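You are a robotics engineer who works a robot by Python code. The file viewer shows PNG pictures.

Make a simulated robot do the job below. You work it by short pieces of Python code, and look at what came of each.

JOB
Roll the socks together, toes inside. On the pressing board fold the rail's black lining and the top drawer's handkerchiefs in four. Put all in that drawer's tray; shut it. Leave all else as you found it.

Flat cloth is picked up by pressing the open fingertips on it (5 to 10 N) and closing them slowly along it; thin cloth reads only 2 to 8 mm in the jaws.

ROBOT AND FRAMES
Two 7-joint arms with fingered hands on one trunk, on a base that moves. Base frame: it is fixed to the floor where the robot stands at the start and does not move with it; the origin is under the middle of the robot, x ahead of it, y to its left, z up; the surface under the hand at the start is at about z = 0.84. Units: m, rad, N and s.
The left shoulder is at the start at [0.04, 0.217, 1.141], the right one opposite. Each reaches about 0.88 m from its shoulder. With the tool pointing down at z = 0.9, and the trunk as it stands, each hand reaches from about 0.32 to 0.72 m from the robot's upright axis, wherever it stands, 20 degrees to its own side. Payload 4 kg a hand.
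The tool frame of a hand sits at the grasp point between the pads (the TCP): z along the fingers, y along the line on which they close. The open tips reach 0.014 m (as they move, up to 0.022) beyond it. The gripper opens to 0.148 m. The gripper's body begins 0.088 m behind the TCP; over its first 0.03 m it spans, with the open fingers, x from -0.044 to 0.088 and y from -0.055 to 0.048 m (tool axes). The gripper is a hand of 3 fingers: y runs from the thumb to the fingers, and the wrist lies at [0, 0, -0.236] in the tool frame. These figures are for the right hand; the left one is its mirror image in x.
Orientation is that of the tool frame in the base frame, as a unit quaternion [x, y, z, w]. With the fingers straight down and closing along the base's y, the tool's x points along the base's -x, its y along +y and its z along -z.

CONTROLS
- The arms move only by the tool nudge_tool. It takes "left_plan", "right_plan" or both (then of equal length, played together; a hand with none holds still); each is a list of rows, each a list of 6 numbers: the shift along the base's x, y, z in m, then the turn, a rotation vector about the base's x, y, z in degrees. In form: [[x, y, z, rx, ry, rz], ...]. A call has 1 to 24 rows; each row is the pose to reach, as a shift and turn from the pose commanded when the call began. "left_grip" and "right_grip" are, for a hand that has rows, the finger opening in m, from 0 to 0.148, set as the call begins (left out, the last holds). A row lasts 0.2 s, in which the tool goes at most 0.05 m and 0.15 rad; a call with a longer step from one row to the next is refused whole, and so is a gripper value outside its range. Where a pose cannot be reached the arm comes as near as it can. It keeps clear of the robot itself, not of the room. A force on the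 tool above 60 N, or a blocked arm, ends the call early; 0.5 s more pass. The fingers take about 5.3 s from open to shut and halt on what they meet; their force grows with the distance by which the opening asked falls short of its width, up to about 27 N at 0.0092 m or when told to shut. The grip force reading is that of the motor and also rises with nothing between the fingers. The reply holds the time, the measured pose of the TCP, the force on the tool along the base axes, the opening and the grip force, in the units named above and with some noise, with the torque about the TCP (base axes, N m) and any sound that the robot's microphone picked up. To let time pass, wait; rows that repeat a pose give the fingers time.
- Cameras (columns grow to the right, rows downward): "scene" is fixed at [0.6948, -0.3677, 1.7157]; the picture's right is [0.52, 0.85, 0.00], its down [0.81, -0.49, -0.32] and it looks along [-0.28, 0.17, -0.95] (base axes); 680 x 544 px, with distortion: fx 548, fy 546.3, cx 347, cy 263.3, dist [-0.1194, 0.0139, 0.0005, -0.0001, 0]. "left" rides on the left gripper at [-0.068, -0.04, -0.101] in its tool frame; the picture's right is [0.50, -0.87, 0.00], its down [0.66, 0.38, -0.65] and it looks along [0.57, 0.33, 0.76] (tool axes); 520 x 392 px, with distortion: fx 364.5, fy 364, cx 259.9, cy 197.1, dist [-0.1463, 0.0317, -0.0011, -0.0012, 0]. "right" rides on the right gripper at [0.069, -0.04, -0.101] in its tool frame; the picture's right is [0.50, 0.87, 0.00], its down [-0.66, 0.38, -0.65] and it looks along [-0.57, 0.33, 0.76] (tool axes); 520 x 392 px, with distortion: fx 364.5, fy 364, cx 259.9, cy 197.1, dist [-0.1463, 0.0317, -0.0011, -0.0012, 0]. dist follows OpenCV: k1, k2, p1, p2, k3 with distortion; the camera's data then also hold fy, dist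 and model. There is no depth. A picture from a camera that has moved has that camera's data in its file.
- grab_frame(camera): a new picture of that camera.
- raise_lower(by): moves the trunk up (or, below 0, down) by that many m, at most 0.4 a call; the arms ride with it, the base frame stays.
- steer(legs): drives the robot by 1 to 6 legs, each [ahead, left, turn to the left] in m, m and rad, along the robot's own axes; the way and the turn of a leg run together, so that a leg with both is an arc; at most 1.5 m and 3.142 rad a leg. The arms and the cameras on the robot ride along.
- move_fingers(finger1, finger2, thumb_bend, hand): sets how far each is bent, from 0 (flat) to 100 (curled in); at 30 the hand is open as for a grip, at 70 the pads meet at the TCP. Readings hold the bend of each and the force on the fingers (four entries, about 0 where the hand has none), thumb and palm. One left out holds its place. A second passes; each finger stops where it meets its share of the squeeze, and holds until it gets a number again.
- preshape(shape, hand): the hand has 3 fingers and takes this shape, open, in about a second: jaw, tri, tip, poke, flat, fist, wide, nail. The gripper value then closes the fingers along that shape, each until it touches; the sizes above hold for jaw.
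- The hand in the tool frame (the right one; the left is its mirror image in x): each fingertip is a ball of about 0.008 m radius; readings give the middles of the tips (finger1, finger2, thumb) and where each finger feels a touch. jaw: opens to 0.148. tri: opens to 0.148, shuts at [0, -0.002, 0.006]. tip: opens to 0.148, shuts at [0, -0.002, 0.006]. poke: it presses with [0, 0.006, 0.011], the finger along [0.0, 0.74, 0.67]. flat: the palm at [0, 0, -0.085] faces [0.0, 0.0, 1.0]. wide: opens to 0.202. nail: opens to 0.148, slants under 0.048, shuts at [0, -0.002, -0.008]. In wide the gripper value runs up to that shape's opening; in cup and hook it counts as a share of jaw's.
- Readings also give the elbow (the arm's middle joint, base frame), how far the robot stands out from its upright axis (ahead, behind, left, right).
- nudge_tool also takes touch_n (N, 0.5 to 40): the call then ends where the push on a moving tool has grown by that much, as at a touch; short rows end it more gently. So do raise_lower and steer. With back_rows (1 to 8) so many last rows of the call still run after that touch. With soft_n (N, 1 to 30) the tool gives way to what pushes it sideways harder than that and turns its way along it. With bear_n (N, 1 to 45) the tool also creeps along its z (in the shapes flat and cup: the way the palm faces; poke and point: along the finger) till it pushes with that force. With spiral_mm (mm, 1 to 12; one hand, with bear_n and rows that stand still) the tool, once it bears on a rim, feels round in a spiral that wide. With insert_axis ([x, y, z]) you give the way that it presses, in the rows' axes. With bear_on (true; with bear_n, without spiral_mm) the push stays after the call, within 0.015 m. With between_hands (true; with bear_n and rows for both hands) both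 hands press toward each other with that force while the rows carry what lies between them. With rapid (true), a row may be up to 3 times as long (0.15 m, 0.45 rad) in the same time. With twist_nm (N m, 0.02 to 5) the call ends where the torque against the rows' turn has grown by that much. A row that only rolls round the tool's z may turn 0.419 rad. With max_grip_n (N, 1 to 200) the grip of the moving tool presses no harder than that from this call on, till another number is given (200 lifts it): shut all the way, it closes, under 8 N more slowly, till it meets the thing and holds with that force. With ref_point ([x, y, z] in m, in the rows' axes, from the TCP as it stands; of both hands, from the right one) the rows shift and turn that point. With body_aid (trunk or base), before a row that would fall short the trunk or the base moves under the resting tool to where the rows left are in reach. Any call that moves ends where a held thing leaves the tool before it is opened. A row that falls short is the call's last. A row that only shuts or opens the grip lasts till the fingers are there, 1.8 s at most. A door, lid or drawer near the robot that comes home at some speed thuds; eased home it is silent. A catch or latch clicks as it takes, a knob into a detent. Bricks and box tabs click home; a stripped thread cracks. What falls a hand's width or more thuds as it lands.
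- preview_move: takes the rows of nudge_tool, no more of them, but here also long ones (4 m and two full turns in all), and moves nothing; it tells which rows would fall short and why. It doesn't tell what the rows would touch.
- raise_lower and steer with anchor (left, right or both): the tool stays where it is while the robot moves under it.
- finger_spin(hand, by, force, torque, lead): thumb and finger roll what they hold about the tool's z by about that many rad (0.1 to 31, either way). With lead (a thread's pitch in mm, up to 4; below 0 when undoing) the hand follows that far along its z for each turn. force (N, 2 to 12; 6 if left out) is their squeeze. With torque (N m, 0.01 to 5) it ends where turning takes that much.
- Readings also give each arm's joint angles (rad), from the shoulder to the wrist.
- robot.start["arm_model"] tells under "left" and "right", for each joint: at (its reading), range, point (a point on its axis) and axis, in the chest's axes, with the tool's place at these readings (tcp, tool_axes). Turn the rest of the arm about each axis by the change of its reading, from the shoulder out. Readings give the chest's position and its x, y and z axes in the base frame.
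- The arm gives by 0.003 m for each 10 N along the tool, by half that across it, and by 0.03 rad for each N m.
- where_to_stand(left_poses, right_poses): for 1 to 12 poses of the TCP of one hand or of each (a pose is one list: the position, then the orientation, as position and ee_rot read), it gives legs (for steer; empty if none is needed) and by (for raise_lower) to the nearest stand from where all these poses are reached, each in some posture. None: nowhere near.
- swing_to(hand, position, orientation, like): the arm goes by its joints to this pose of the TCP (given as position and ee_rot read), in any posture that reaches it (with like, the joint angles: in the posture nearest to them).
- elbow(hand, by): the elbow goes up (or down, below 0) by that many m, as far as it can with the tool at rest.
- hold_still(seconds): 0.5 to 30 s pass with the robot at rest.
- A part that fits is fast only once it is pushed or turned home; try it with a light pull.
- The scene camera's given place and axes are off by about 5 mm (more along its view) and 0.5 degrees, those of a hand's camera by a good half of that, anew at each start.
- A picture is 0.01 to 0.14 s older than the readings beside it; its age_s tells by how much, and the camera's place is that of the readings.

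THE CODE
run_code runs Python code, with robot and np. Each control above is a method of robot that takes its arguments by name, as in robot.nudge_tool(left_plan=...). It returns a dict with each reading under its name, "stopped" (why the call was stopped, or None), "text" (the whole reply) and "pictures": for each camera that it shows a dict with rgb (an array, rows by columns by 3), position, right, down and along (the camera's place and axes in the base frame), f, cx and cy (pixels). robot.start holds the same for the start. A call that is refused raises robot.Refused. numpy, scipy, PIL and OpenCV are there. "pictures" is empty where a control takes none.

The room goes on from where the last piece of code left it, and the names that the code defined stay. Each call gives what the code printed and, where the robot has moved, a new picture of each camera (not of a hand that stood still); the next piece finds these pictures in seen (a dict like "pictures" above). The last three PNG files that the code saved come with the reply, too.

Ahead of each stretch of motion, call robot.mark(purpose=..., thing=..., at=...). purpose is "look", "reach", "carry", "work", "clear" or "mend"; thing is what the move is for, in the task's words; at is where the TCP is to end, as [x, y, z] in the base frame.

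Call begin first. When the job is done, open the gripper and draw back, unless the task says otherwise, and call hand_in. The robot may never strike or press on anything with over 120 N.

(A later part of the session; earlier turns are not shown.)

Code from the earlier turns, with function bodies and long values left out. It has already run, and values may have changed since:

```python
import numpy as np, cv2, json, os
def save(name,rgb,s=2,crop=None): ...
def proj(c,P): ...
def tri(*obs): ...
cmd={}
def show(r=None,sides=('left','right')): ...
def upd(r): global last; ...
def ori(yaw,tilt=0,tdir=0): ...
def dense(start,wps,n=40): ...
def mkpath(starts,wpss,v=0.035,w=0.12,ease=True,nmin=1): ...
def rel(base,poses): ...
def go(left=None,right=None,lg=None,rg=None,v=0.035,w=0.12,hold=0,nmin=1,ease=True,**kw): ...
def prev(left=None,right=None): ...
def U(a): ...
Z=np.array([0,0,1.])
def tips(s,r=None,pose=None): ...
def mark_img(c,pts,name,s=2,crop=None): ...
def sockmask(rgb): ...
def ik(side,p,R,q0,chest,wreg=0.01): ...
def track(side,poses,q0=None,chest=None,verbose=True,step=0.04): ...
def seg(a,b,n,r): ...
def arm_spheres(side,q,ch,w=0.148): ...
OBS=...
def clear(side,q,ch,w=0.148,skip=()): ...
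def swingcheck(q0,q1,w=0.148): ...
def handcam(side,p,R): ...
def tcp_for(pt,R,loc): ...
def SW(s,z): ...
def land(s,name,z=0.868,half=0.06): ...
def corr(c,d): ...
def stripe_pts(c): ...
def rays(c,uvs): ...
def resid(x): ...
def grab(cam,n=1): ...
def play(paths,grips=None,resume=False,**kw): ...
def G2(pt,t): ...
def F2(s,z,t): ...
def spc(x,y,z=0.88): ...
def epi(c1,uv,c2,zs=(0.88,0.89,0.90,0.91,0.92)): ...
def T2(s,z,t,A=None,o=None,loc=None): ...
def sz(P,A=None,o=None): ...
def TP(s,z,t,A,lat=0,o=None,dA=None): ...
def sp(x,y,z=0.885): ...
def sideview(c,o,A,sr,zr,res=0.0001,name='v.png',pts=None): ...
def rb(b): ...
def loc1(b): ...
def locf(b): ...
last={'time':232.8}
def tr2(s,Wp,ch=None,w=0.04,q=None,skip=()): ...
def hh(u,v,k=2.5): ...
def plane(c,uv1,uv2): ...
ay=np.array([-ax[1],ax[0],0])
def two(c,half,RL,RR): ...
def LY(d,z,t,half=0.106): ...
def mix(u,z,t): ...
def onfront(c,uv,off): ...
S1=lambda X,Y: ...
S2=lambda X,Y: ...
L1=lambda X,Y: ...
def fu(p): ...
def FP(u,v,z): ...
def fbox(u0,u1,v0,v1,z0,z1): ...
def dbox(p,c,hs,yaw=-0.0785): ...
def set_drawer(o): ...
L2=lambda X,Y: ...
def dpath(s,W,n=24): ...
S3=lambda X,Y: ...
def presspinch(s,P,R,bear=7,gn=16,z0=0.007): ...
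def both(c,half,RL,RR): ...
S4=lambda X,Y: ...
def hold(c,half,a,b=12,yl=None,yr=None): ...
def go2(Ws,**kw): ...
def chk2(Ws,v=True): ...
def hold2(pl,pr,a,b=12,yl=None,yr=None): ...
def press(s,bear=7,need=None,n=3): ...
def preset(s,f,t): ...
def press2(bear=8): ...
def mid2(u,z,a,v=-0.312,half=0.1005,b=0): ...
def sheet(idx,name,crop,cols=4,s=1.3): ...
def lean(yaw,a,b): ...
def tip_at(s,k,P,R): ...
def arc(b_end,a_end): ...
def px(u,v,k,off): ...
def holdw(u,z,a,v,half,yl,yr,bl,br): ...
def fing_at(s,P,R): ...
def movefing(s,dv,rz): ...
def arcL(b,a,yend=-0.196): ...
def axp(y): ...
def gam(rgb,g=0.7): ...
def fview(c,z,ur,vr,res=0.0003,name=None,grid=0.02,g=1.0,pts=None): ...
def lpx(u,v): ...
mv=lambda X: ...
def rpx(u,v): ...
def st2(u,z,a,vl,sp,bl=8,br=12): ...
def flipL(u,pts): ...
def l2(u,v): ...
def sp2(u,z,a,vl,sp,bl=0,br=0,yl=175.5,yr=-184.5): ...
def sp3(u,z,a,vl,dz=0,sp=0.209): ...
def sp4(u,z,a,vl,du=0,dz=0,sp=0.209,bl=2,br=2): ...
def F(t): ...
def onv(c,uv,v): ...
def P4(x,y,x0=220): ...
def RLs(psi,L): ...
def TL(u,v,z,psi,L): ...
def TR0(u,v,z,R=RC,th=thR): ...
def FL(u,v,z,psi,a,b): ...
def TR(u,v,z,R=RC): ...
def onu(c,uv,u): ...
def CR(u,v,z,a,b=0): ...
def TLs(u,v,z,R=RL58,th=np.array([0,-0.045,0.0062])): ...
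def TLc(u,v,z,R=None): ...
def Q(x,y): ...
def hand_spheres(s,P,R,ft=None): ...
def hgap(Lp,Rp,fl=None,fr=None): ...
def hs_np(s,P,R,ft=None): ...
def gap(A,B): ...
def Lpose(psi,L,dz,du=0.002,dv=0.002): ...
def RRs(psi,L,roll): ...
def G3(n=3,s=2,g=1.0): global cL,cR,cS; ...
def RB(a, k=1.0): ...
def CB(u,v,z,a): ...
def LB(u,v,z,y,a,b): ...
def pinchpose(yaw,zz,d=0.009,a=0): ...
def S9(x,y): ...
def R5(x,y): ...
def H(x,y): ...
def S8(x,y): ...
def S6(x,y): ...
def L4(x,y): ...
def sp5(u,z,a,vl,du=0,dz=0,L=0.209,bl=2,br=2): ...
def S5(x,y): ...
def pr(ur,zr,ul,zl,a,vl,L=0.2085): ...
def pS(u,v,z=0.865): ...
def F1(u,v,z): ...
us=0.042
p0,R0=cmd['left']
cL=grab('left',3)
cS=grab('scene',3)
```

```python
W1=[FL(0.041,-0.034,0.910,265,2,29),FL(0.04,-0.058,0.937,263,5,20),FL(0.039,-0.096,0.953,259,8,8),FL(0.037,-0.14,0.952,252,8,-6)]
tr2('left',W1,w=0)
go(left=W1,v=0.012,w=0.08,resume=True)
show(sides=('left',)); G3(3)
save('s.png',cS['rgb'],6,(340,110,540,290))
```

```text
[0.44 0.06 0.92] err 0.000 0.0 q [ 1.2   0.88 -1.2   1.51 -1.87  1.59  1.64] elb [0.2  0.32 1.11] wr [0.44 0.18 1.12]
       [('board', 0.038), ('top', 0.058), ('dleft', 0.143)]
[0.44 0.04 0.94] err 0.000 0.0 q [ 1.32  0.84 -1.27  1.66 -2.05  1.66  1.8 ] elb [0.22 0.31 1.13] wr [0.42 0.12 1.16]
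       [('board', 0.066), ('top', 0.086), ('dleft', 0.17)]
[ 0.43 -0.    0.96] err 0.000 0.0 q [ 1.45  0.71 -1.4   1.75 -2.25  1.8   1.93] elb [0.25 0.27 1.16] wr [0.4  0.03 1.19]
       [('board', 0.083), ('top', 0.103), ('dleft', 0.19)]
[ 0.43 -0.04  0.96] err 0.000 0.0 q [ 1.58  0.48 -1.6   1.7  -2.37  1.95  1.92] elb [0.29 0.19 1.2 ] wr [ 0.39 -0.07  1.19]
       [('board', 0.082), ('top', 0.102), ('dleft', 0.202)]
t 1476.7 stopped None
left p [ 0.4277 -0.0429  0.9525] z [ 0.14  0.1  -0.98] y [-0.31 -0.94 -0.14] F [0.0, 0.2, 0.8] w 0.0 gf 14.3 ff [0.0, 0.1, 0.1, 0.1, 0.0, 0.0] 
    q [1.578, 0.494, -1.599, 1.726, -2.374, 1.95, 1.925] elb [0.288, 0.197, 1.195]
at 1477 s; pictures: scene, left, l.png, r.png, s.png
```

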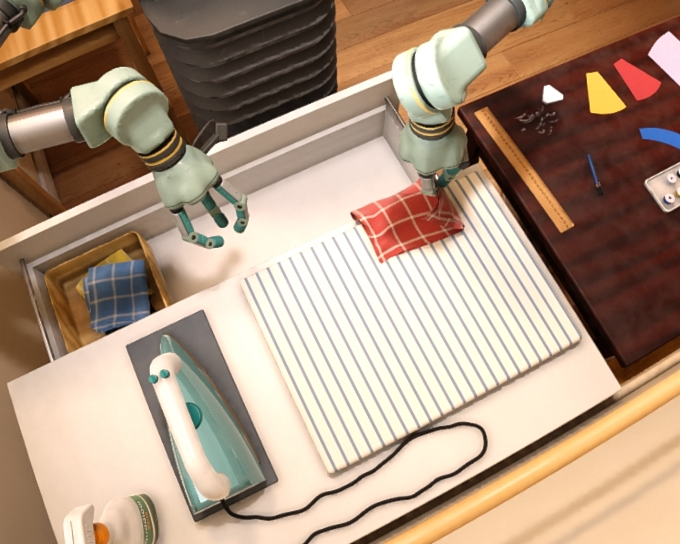

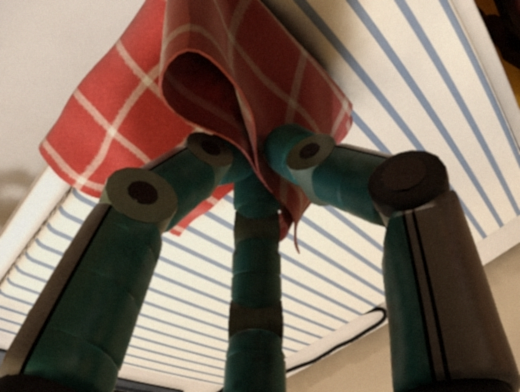

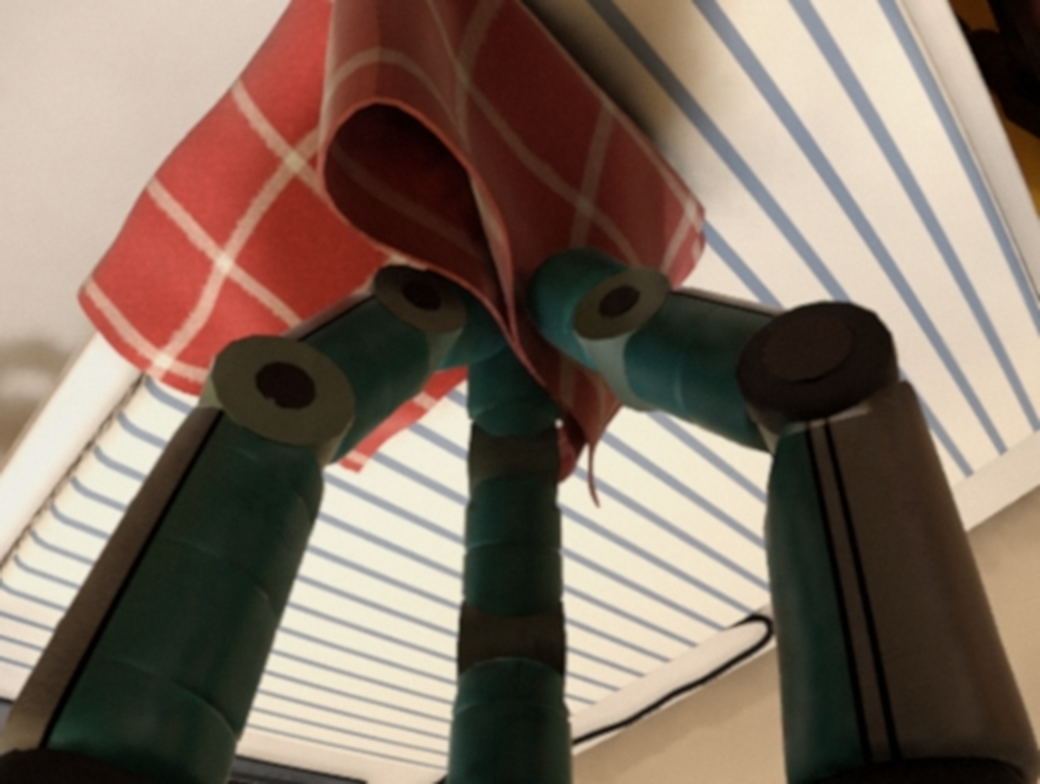

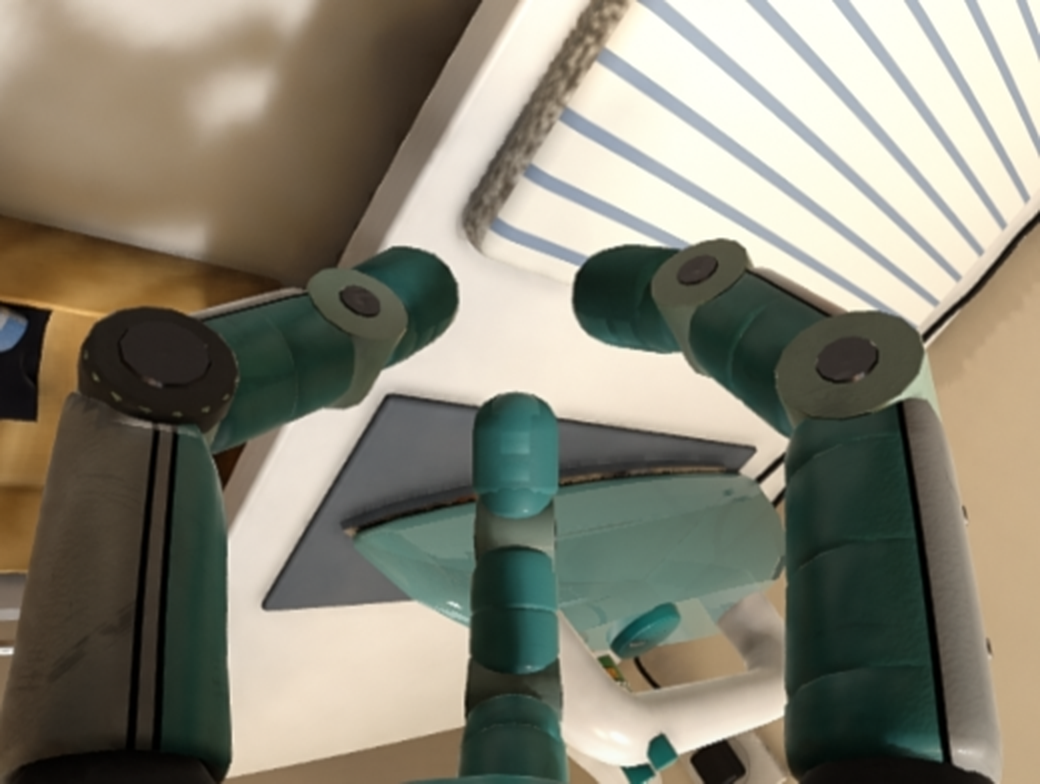

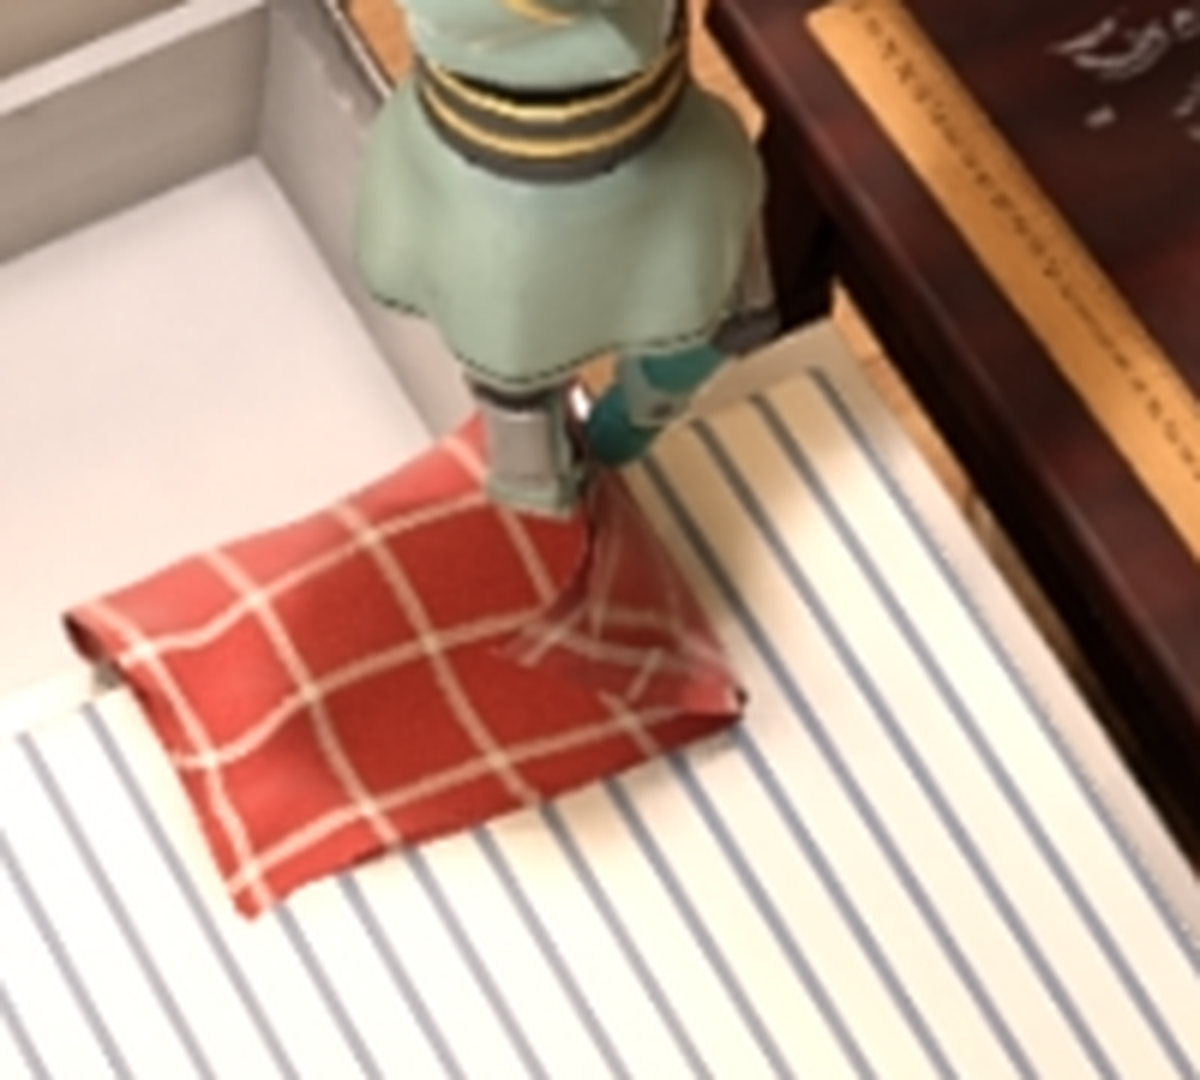

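```python
W2=[FL(0.035,-0.182,0.935,245,7,-18),FL(0.034,-0.21,0.912,251,6,-23),FL(0.033,-0.226,0.899,258,5,-27)]
tr2('left',W2+[FL(0.033,-0.242,0.889,263,5,-30)],w=0,skip=('board',))
prev(left=W2+[FL(0.033,-0.242,0.889,263,5,-30)])
go(left=W2,v=0.01,w=0.08,resume=True)
show(sides=('left',)); G3(3)
fview(cS,0.868,(-0.06,0.16),(-0.33,-0.05),0.0003,'f.png',0.02,0.9)
```

```text
[ 0.42 -0.09  0.94] err 0.000 0.0 q [ 1.63  0.24 -1.76  1.55 -2.4   2.05  1.83] elb [0.31 0.11 1.21] wr [ 0.39 -0.16  1.16]
       [('top', 0.085), ('dleft', 0.207), ('panel', 0.284)]
[ 0.42 -0.11  0.92] err 0.000 0.0 q [ 1.6   0.1  -1.81  1.42 -2.43  2.11  1.91] elb [0.31 0.06 1.2 ] wr [ 0.39 -0.2   1.13]
       [('top', 0.062), ('dleft', 0.206), ('iron', 0.254)]
[ 0.42 -0.13  0.91] err 0.000 0.0 q [ 1.57  0.01 -1.85  1.3  -2.46  2.16  1.99] elb [0.3  0.02 1.19] wr [ 0.39 -0.23  1.12]
       [('top', 0.049), ('dleft', 0.208), ('iron', 0.218)]
[ 0.42 -0.15  0.9 ] err 0.000 0.0 q [ 1.55 -0.08 -1.88  1.2  -2.48  2.19  2.04] elb [ 0.3  -0.01  1.18] wr [ 0.39 -0.26  1.1 ]
       [('top', 0.038), ('iron', 0.187), ('handle', 0.196)]
every row is in reach
left fingertips at the last pose, as now bent (base frame): [[0.412, -0.141, 0.88], [0.422, -0.142, 0.881], [0.418, -0.13, 0.89]]
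t 1480.2 stopped None
left p [ 0.417  -0.1285  0.8992] z [ 0.11  0.45 -0.89] y [-0.19 -0.87 -0.46] F [0.6, 0.3, 1.2] w 0.0 gf 13.7 ff [0.1, 0.0, 0.0, 0.0, 0.0, 0.0] 
    q [1.569, 0.016, -1.852, 1.323, -2.456, 2.152, 1.998] elb [0.304, 0.025, 1.184]
at 1480 s; pictures: scene, left, l.png, r.png, f.png
```

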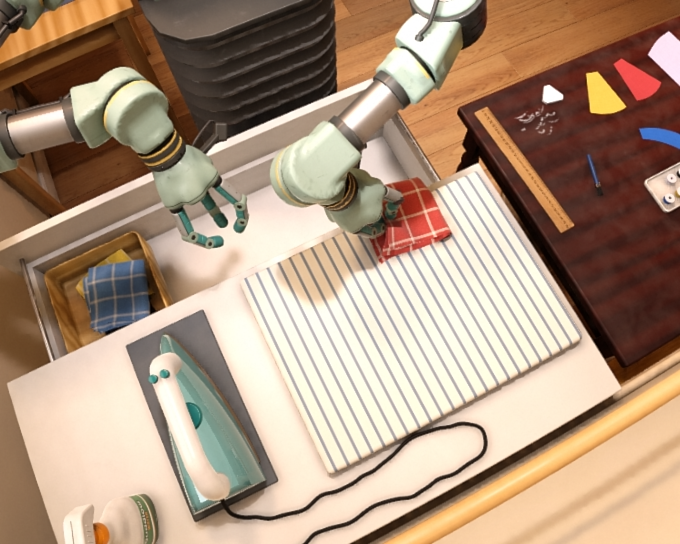

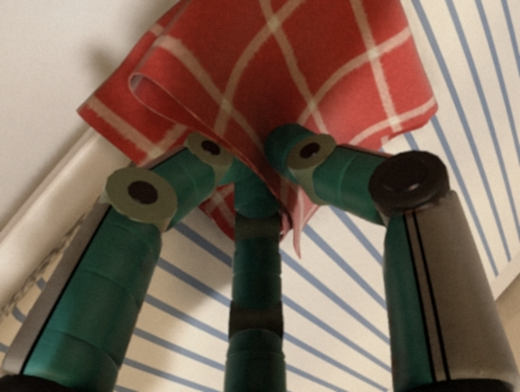

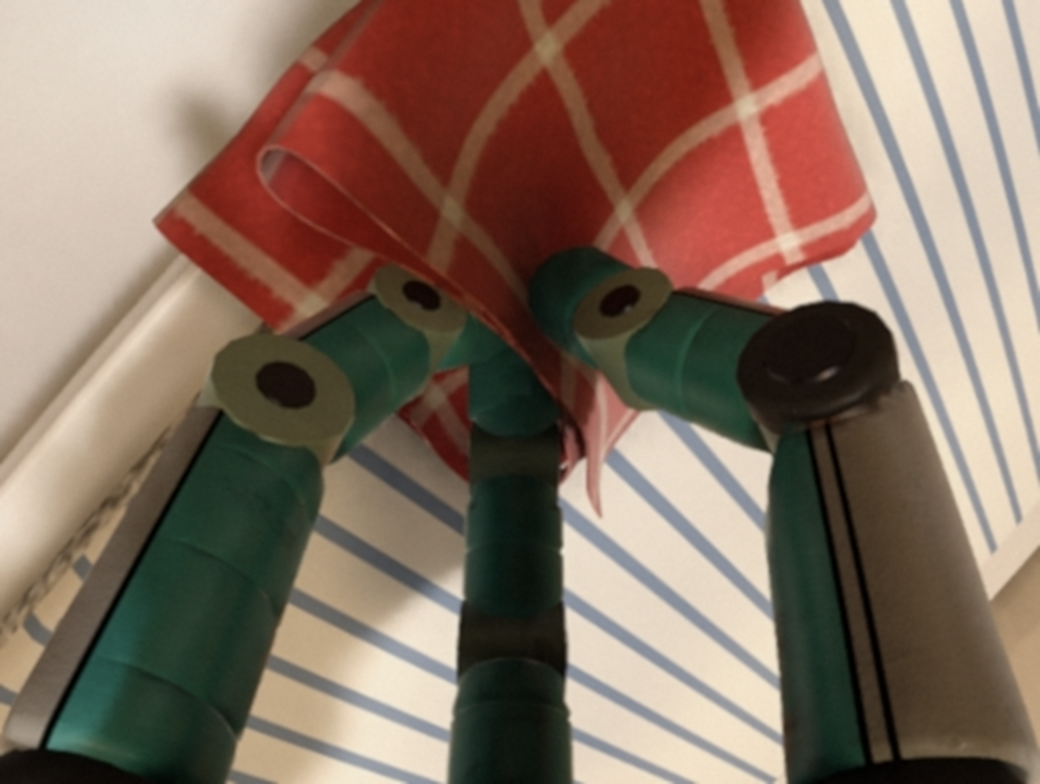

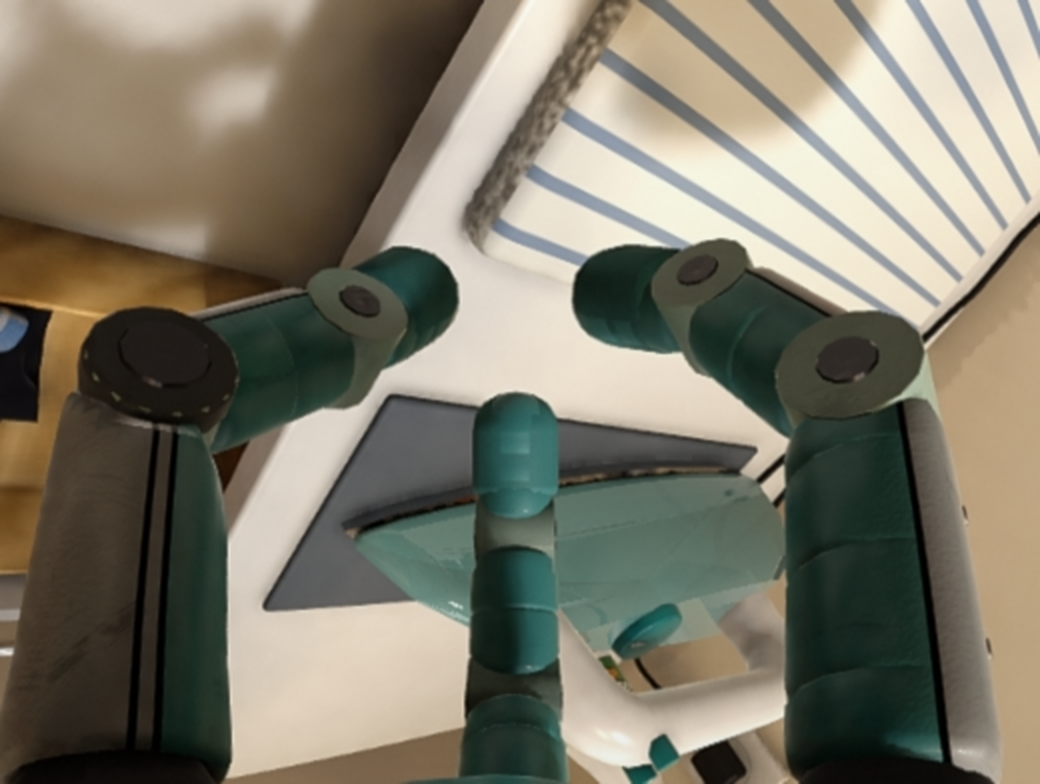

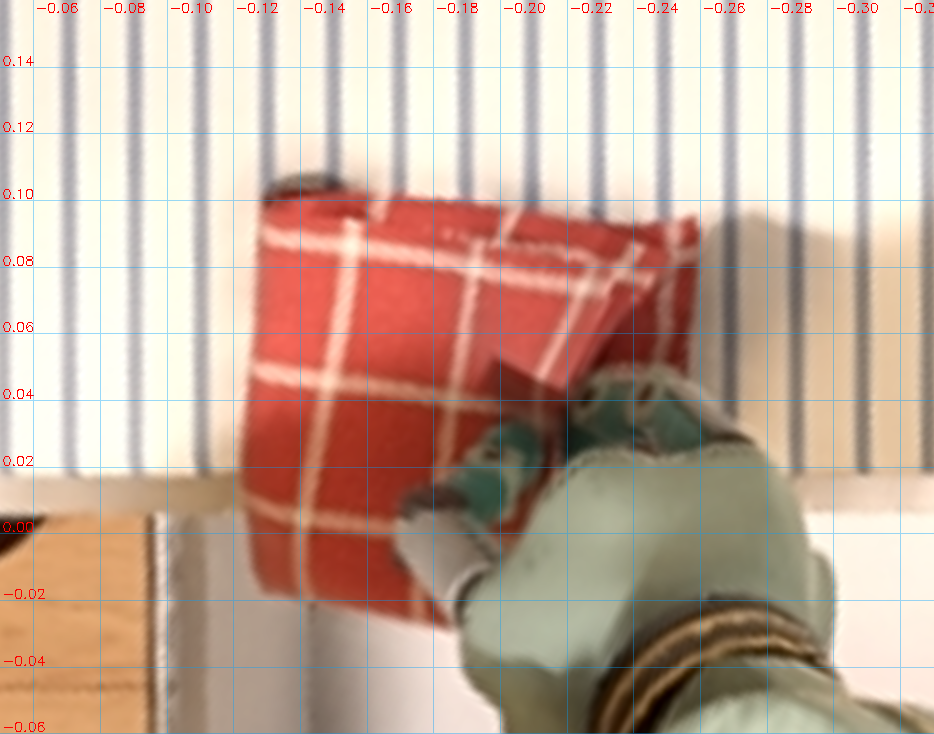

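```python
go(left=[FL(0.035,-0.243,0.889,263,5,-30)],v=0.006,w=0.08,resume=True)
c1=grab('left',2); save('l0.png',gam(c1['rgb'],0.8),2)
robot.mark(purpose='clear',thing='red handkerchief',at=list(FP(0.02,-0.28,0.93)))
go(left=[cmd['left']],lg=0.026,hold=2,resume=True)
show(sides=('left',)); print([fu(t) for t in tips('left')]); cL=grab('left',3); cS=grab('scene',3); save('l.png',gam(cL['rgb'],0.8),2)
fview(cS,0.868,(-0.06,0.16),(-0.33,-0.05),0.0003,'f.png',0.02,0.9)
```

```text
t 1483.5 stopped None
left p [ 0.418  -0.1454  0.8895] z [ 0.12  0.5  -0.86] y [-0.1  -0.86 -0.51] F [0.3, 0.3, 0.7] w 0.0256 gf 0.0 ff [0.0, 0.0, 0.0, 0.0, 0.0, 0.0] 
    q [1.546, -0.075, -1.887, 1.206, -2.477, 2.18, 2.042] elb [0.298, -0.007, 1.176]
[array([ 0.0173, -0.2487,  0.8781]), array([ 0.0543, -0.2509,  0.8795]), array([ 0.0367, -0.2226,  0.8954])]
at 1484 s; pictures: scene, left, l0.png, l.png, f.png
```

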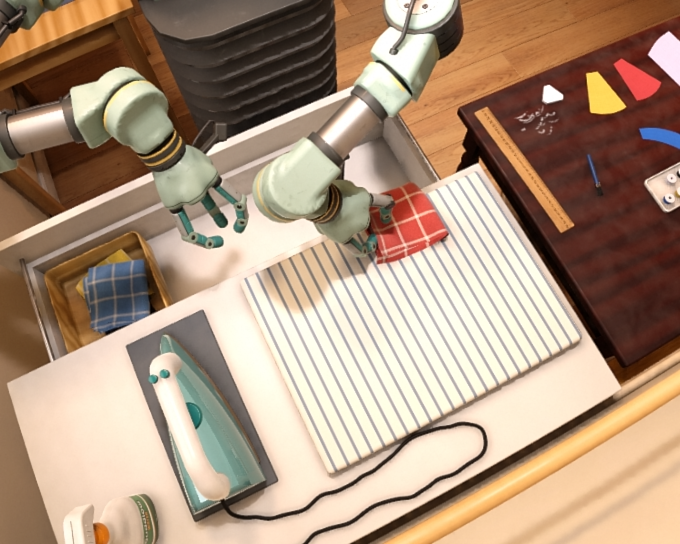

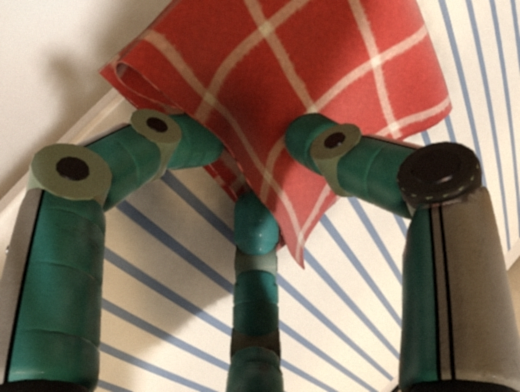

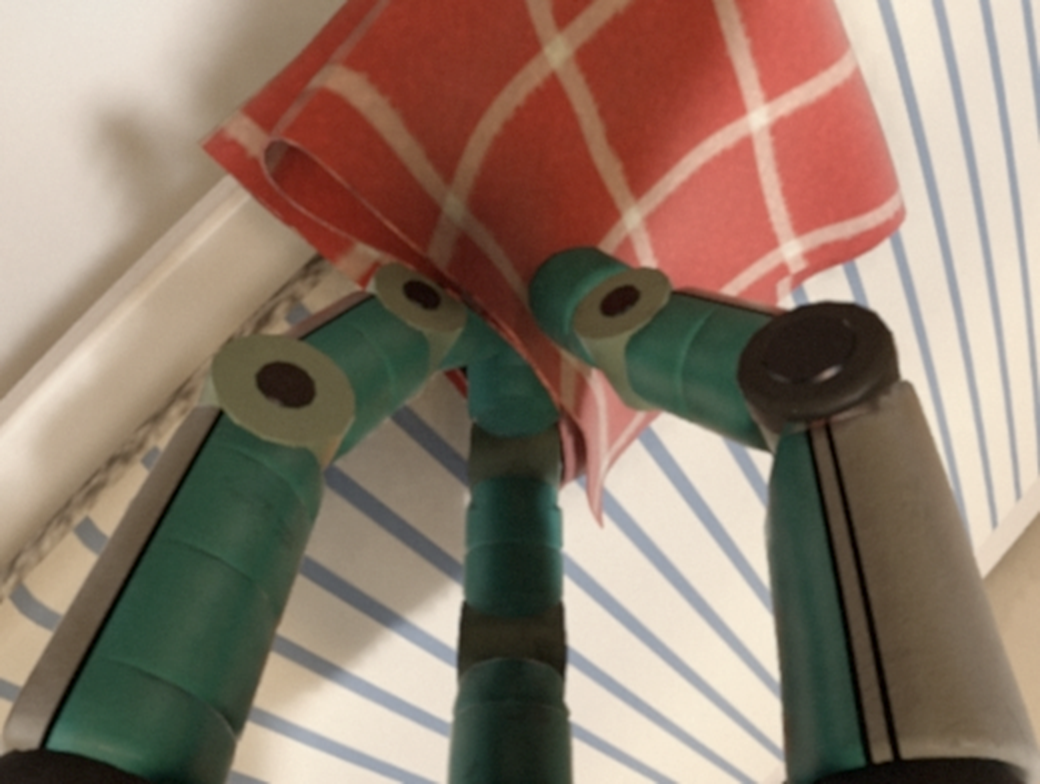

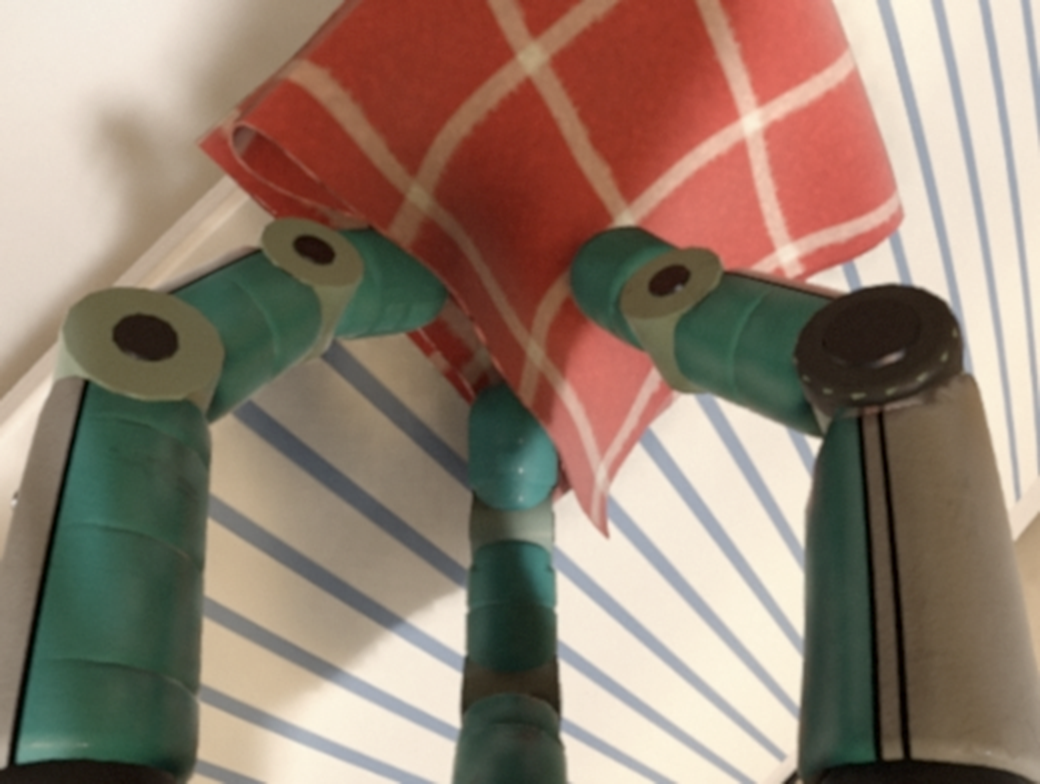

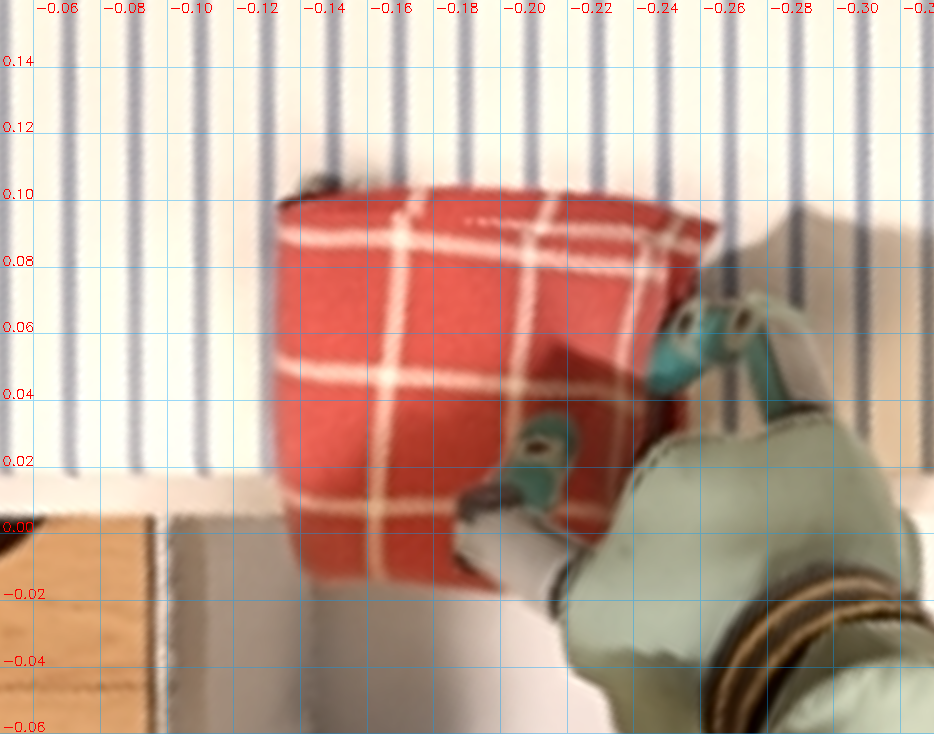

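```python
W3=[FL(0.035,-0.257,0.889,263,5,-30),FL(0.035,-0.272,0.895,263,5,-28),FL(0.034,-0.277,0.92,260,5,-22),FL(0.03,-0.24,0.955,257,6,-12),FL(0.015,-0.15,0.975,255,6,5),FL(-0.01,-0.05,0.96,260,4,30)]
tr2('left',W3,w=0.026)
go(left=W3[:2],v=0.008,w=0.08,resume=True)
go(left=W3[2:],v=0.028,w=0.12,resume=True)
show(sides=('left',)); G3(4)
fview(cS,0.868,(-0.06,0.16),(-0.33,-0.05),0.0003,'f.png',0.02,0.9)
```

```text
[ 0.42 -0.16  0.9 ] err 0.000 0.0 q [ 1.55 -0.12 -1.88  1.14 -2.47  2.18  2.02] elb [ 0.29 -0.02  1.18] wr [ 0.39 -0.28  1.1 ]
       [('board', 0.014), ('top', 0.034), ('iron', 0.176)]
[ 0.42 -0.18  0.9 ] err 0.000 0.0 q [ 1.55 -0.14 -1.85  1.12 -2.46  2.18  2.02] elb [ 0.29 -0.03  1.18] wr [ 0.39 -0.28  1.11]
       [('board', 0.021), ('top', 0.041), ('iron', 0.177)]
[ 0.41 -0.18  0.93] err 0.000 0.0 q [ 1.59 -0.07 -1.77  1.22 -2.43  2.15  2.01] elb [ 0.3  -0.01  1.19] wr [ 0.39 -0.27  1.14]
       [('board', 0.047), ('top', 0.067), ('handle', 0.211)]
[ 0.41 -0.14  0.96] err 0.000 0.0 q [ 1.61  0.17 -1.63  1.49 -2.4   2.09  2.03] elb [0.31 0.08 1.21] wr [ 0.38 -0.19  1.19]
       [('board', 0.083), ('top', 0.103), ('dleft', 0.251)]
[ 0.41 -0.05  0.98] err 0.000 0.0 q [ 1.51  0.58 -1.41  1.8  -2.28  1.93  1.97] elb [0.28 0.23 1.18] wr [ 0.38 -0.03  1.22]
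       [('board', 0.105), ('top', 0.125), ('dleft', 0.22)]
[0.39 0.05 0.97] err 0.000 0.0 q [ 1.19  1.   -1.1   1.81 -1.88  1.6   1.75] elb [0.18 0.35 1.12] wr [0.38 0.17 1.17]
       [('board', 0.084), ('top', 0.102), ('dleft', 0.185)]
t 1488.9 stopped None
left p [0.3879 0.0506 0.9607] z [ 0.03 -0.5  -0.86] y [-0.19 -0.85  0.49] F [0.5, -0.3, 1.1] w 0.0256 gf 0.2 ff [0.0, 0.0, 0.0, 0.1, 0.0, 0.0] 
    q [1.147, 0.997, -1.066, 1.829, -1.908, 1.607, 1.74] elb [0.171, 0.353, 1.12]
at 1489 s; pictures: scene, left, l.png, r.png, f.png
```

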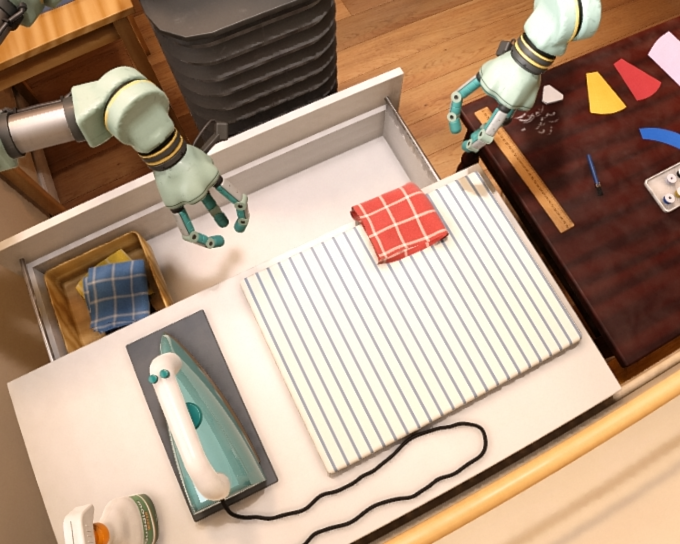

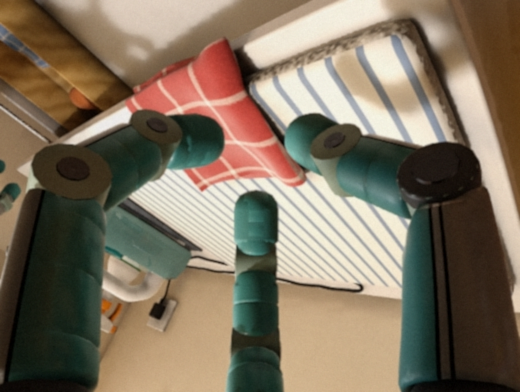

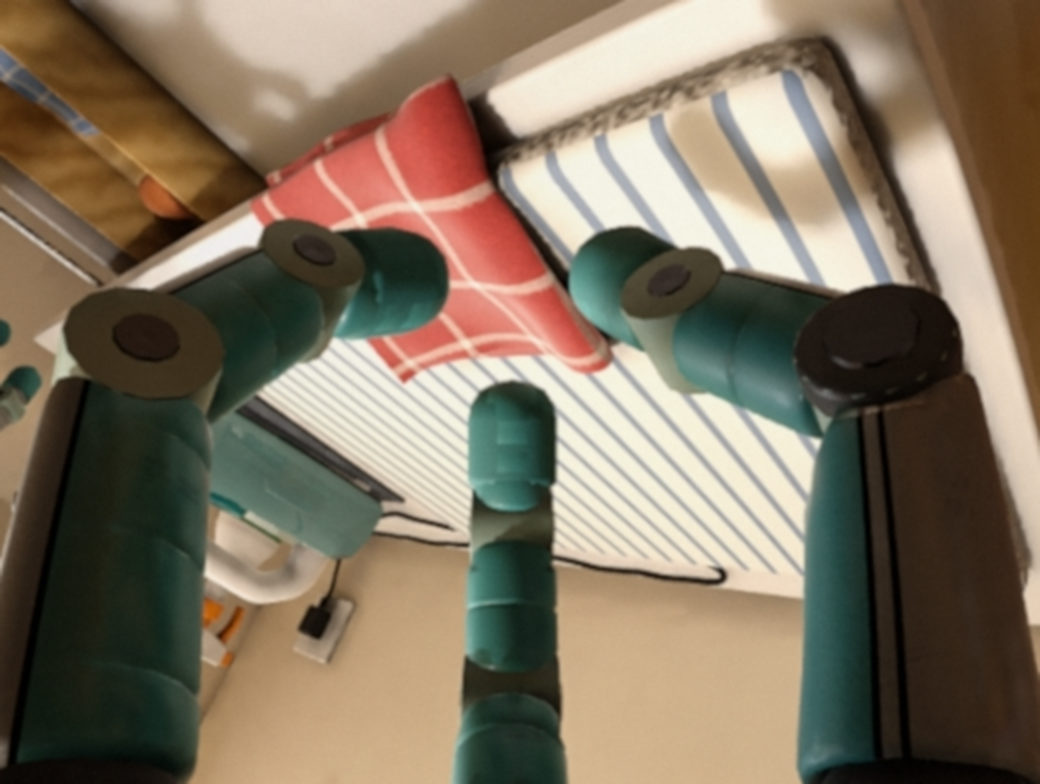

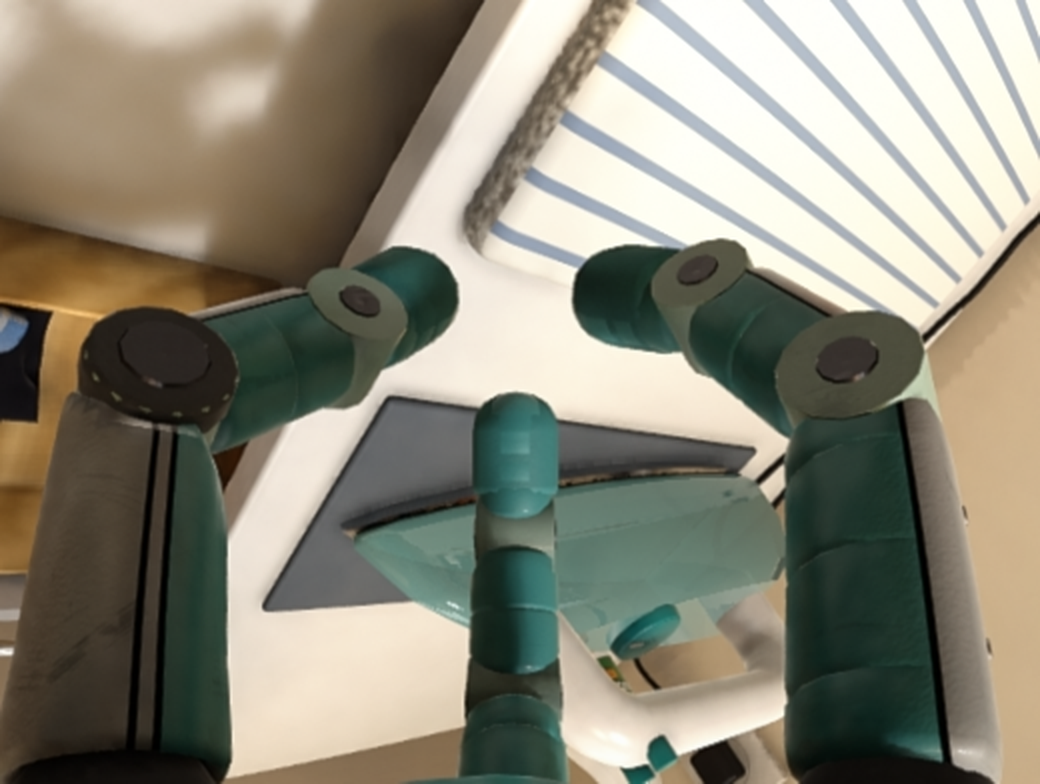

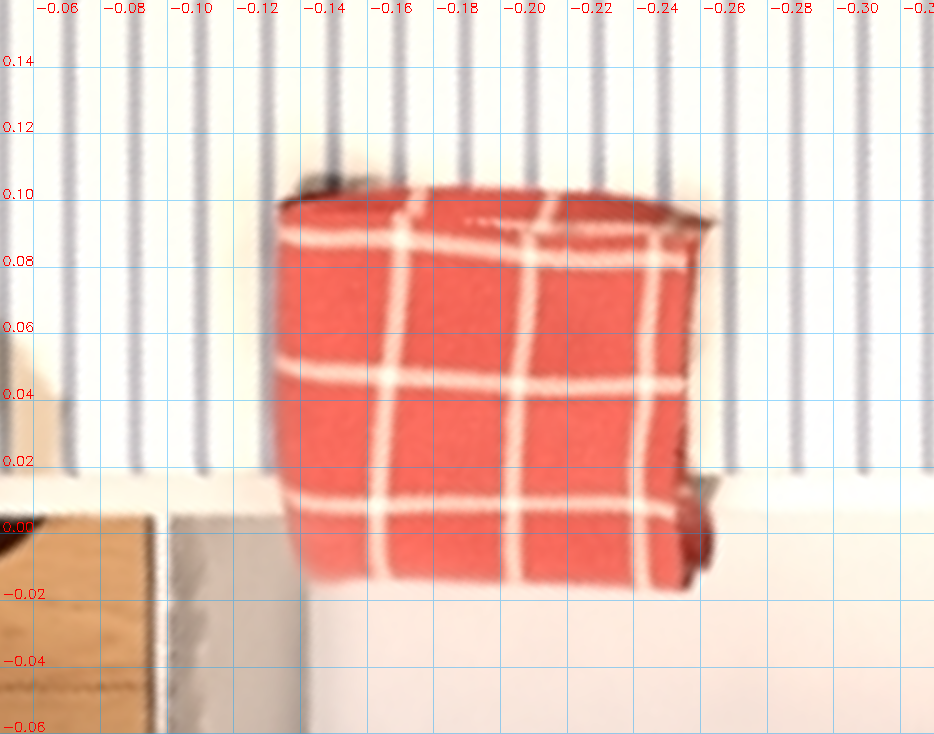

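```python
cL=grab('left',8)
save('l.png',gam(cL['rgb'],0.75),6,(110,20,320,200))
def pS(u,v,z=0.868): return proj(cS,FP(u,v,z))[0]
for nm,a,b in [('x(0.008,-0.163)',(0.008,-0.163),(415,207)),('x(0.047,-0.166)',(0.047,-0.166),(478,288)),('x(0.009,-0.204)',(0.009,-0.204),(352,221)),('edge st1',(-0.0135,-0.163),(380,133)),('edge st2',(-0.014,-0.204),(317,165)),('corner',(-0.014,-0.143),(450,76)),('tube st',(0.012,-0.134),(492,186))]:
    p,e=tri((cS,pS(*a)),(cL,H(*b))); print(nm,fu(p),e)
for uv in [(450,76),(470,115),(490,175),(400,108),(385,115),(330,135),(275,172)]: print(uv,[onv(cL,H(*uv),v) for v in (-0.135,-0.142)],onu(cL,H(*uv),-0.012))
```

```text
x(0.008,-0.163) [ 0.0087 -0.1631  0.8689] [0.0004, 0.0004]
x(0.047,-0.166) [ 0.0493 -0.1667  0.8721] [0.001, 0.001]
x(0.009,-0.204) [ 0.0073 -0.2035  0.8654] [0.0008, 0.0008]
edge st1 [-0.0172 -0.1602  0.8593] [0.0002, 0.0002]
edge st2 [-0.0178 -0.2016  0.8593] [0.0003, 0.0003]
corner [-0.0205 -0.1336  0.8449] [0.0031, 0.0031]
tube st [ 0.0127 -0.1315  0.8645] [0.0022, 0.0022]
(450, 76) [array([-0.0168, -0.135 ,  0.8414]), array([-0.0144, -0.142 ,  0.8342])] [-0.012  -0.1488  0.8274]
(470, 115) [array([-0.0034, -0.135 ,  0.846 ]), array([-0.0004, -0.142 ,  0.8391])] [-0.012  -0.1148  0.866 ]
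(490, 175) [array([ 0.0143, -0.135 ,  0.8573]), array([ 0.018 , -0.142 ,  0.8508])] [-0.012  -0.0849  0.9036]
(400, 108) [array([-0.0243, -0.135 ,  0.867 ]), array([-0.0222, -0.142 ,  0.8609])] [-0.012  -0.1752  0.832 ]
(385, 115) [array([-0.0269, -0.135 ,  0.8733]), array([-0.0249, -0.142 ,  0.8675])] [-0.012  -0.1861  0.8307]
(330, 135) [array([-0.0365, -0.135 ,  0.8931]), array([-0.0349, -0.142 ,  0.8881])] [-0.012  -0.2386  0.8183]
(275, 172) [array([-0.0425, -0.135 ,  0.9145]), array([-0.0411, -0.142 ,  0.9103])] [-0.012  -0.2855  0.8241]
at 1489 s; pictures: l.png
```

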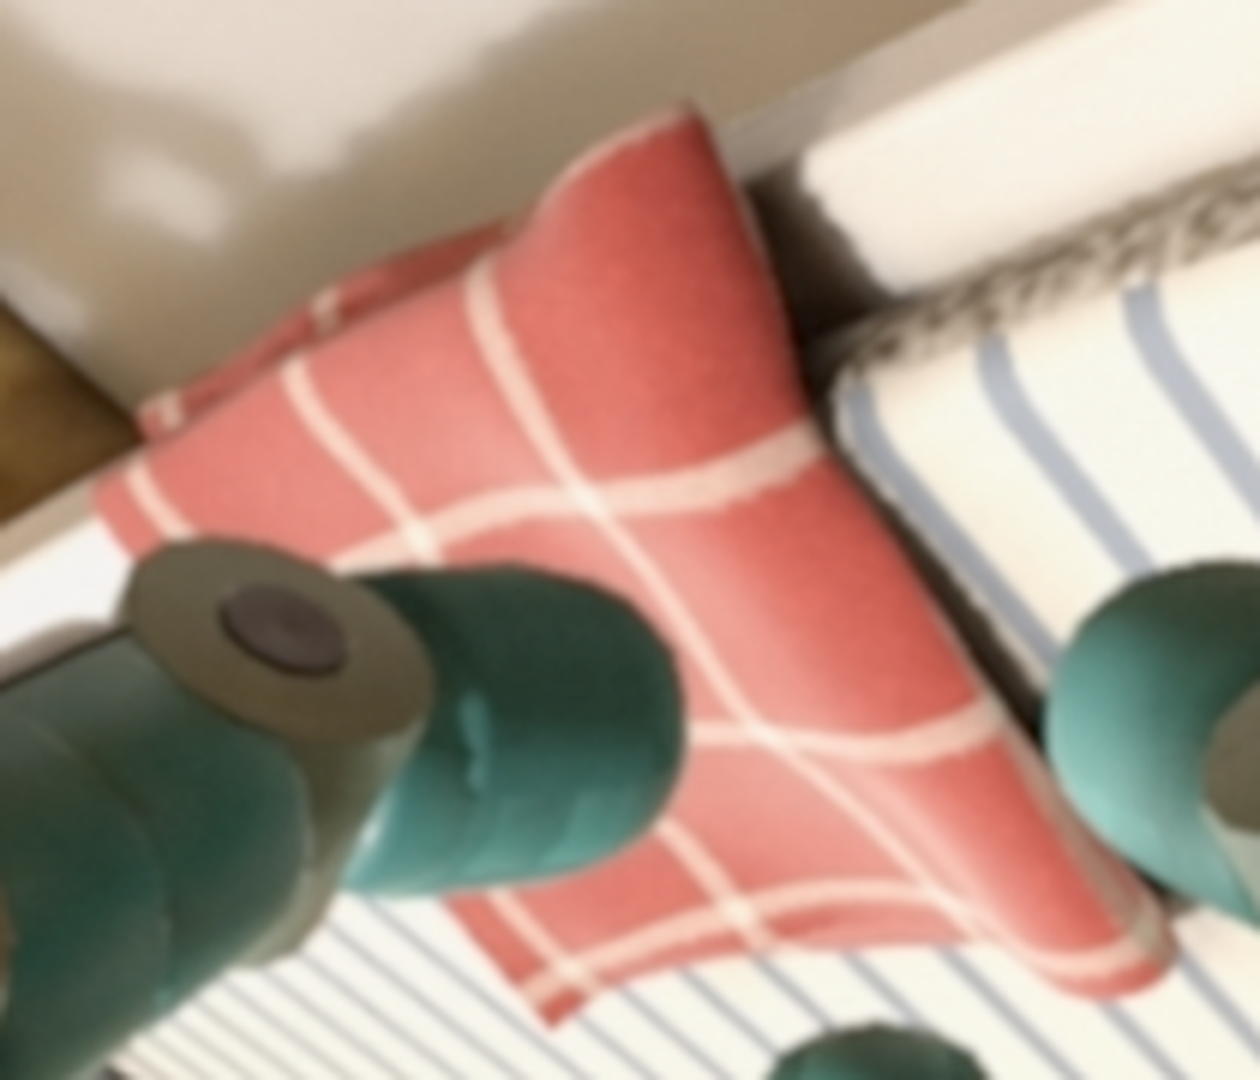

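```python
print({k:(fu(v[0]),np.round(v[1],3)) for k,v in OBS.items()})
```

```text
{'handle': (array([ 0.2128, -0.6262,  0.92  ]), array([0.105, 0.022, 0.075])), 'iron': (array([ 0.1826, -0.6256,  0.88  ]), array([0.14 , 0.062, 0.04 ])), 'bottle': (array([ 0.305 , -0.7785,  0.97  ]), array([0.06 , 0.045, 0.125])), 'wall': (array([-0.2839, -1.5169,  1.2   ]), array([2. , 0.5, 1.3])), 'top': (array([ 0.23  , -0.4485,  0.828 ]), array([0.23 , 0.448, 0.013])), 'board': (array([ 0.184 , -0.2505,  0.851 ]), array([0.168, 0.229, 0.01 ])), 'rail': (array([ 0.4073, -0.319 ,  1.312 ]), array([0.022, 0.5  , 0.018])), 'back': (array([ 0.9529, -0.0253,  1.3   ]), array([0.5, 2. , 1.3])), 'bench': (array([-1.0453, -0.7644,  0.4   ]), array([0.33, 0.29, 0.38])), 'side': (array([0.1005, 0.6098, 0.37  ]), array([0.32, 0.51, 0.38])), 'body': (array([ 0.24, -0.45,  0.3 ]), array([0.22, 0.44, 0.3 ])), 'panel': (array([-0.2715, -0.4505,  0.7045]), array([0.008, 0.434, 0.109])), 'dfront': (array([-0.257 , -0.4505,  0.669 ]), array([0.006, 0.404, 0.059])), 'dleft': (array([-0.1215, -0.052 ,  0.684 ]), array([0.142, 0.006, 0.074])), 'dright': (array([-0.1215, -0.849 ,  0.684 ]), array([0.142, 0.006, 0.074])), 'dfloor': (array([-0.1215, -0.4505,  0.6185]), array([0.142, 0.404, 0.009])), 'trayL': (array([-0.085, -0.636,  0.667]), array([0.156, 0.004, 0.04 ])), 'trayR': (array([-0.085, -0.833,  0.667]), array([0.156, 0.004, 0.04 ])), 'trayF': (array([-0.237 , -0.7335,  0.667 ]), array([0.004, 0.101, 0.04 ])), 'trayB': (array([ 0.067 , -0.7335,  0.667 ]), array([0.004, 0.101, 0.04 ]))}
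at 1489 s; pictures: none, as the robot has not moved
```

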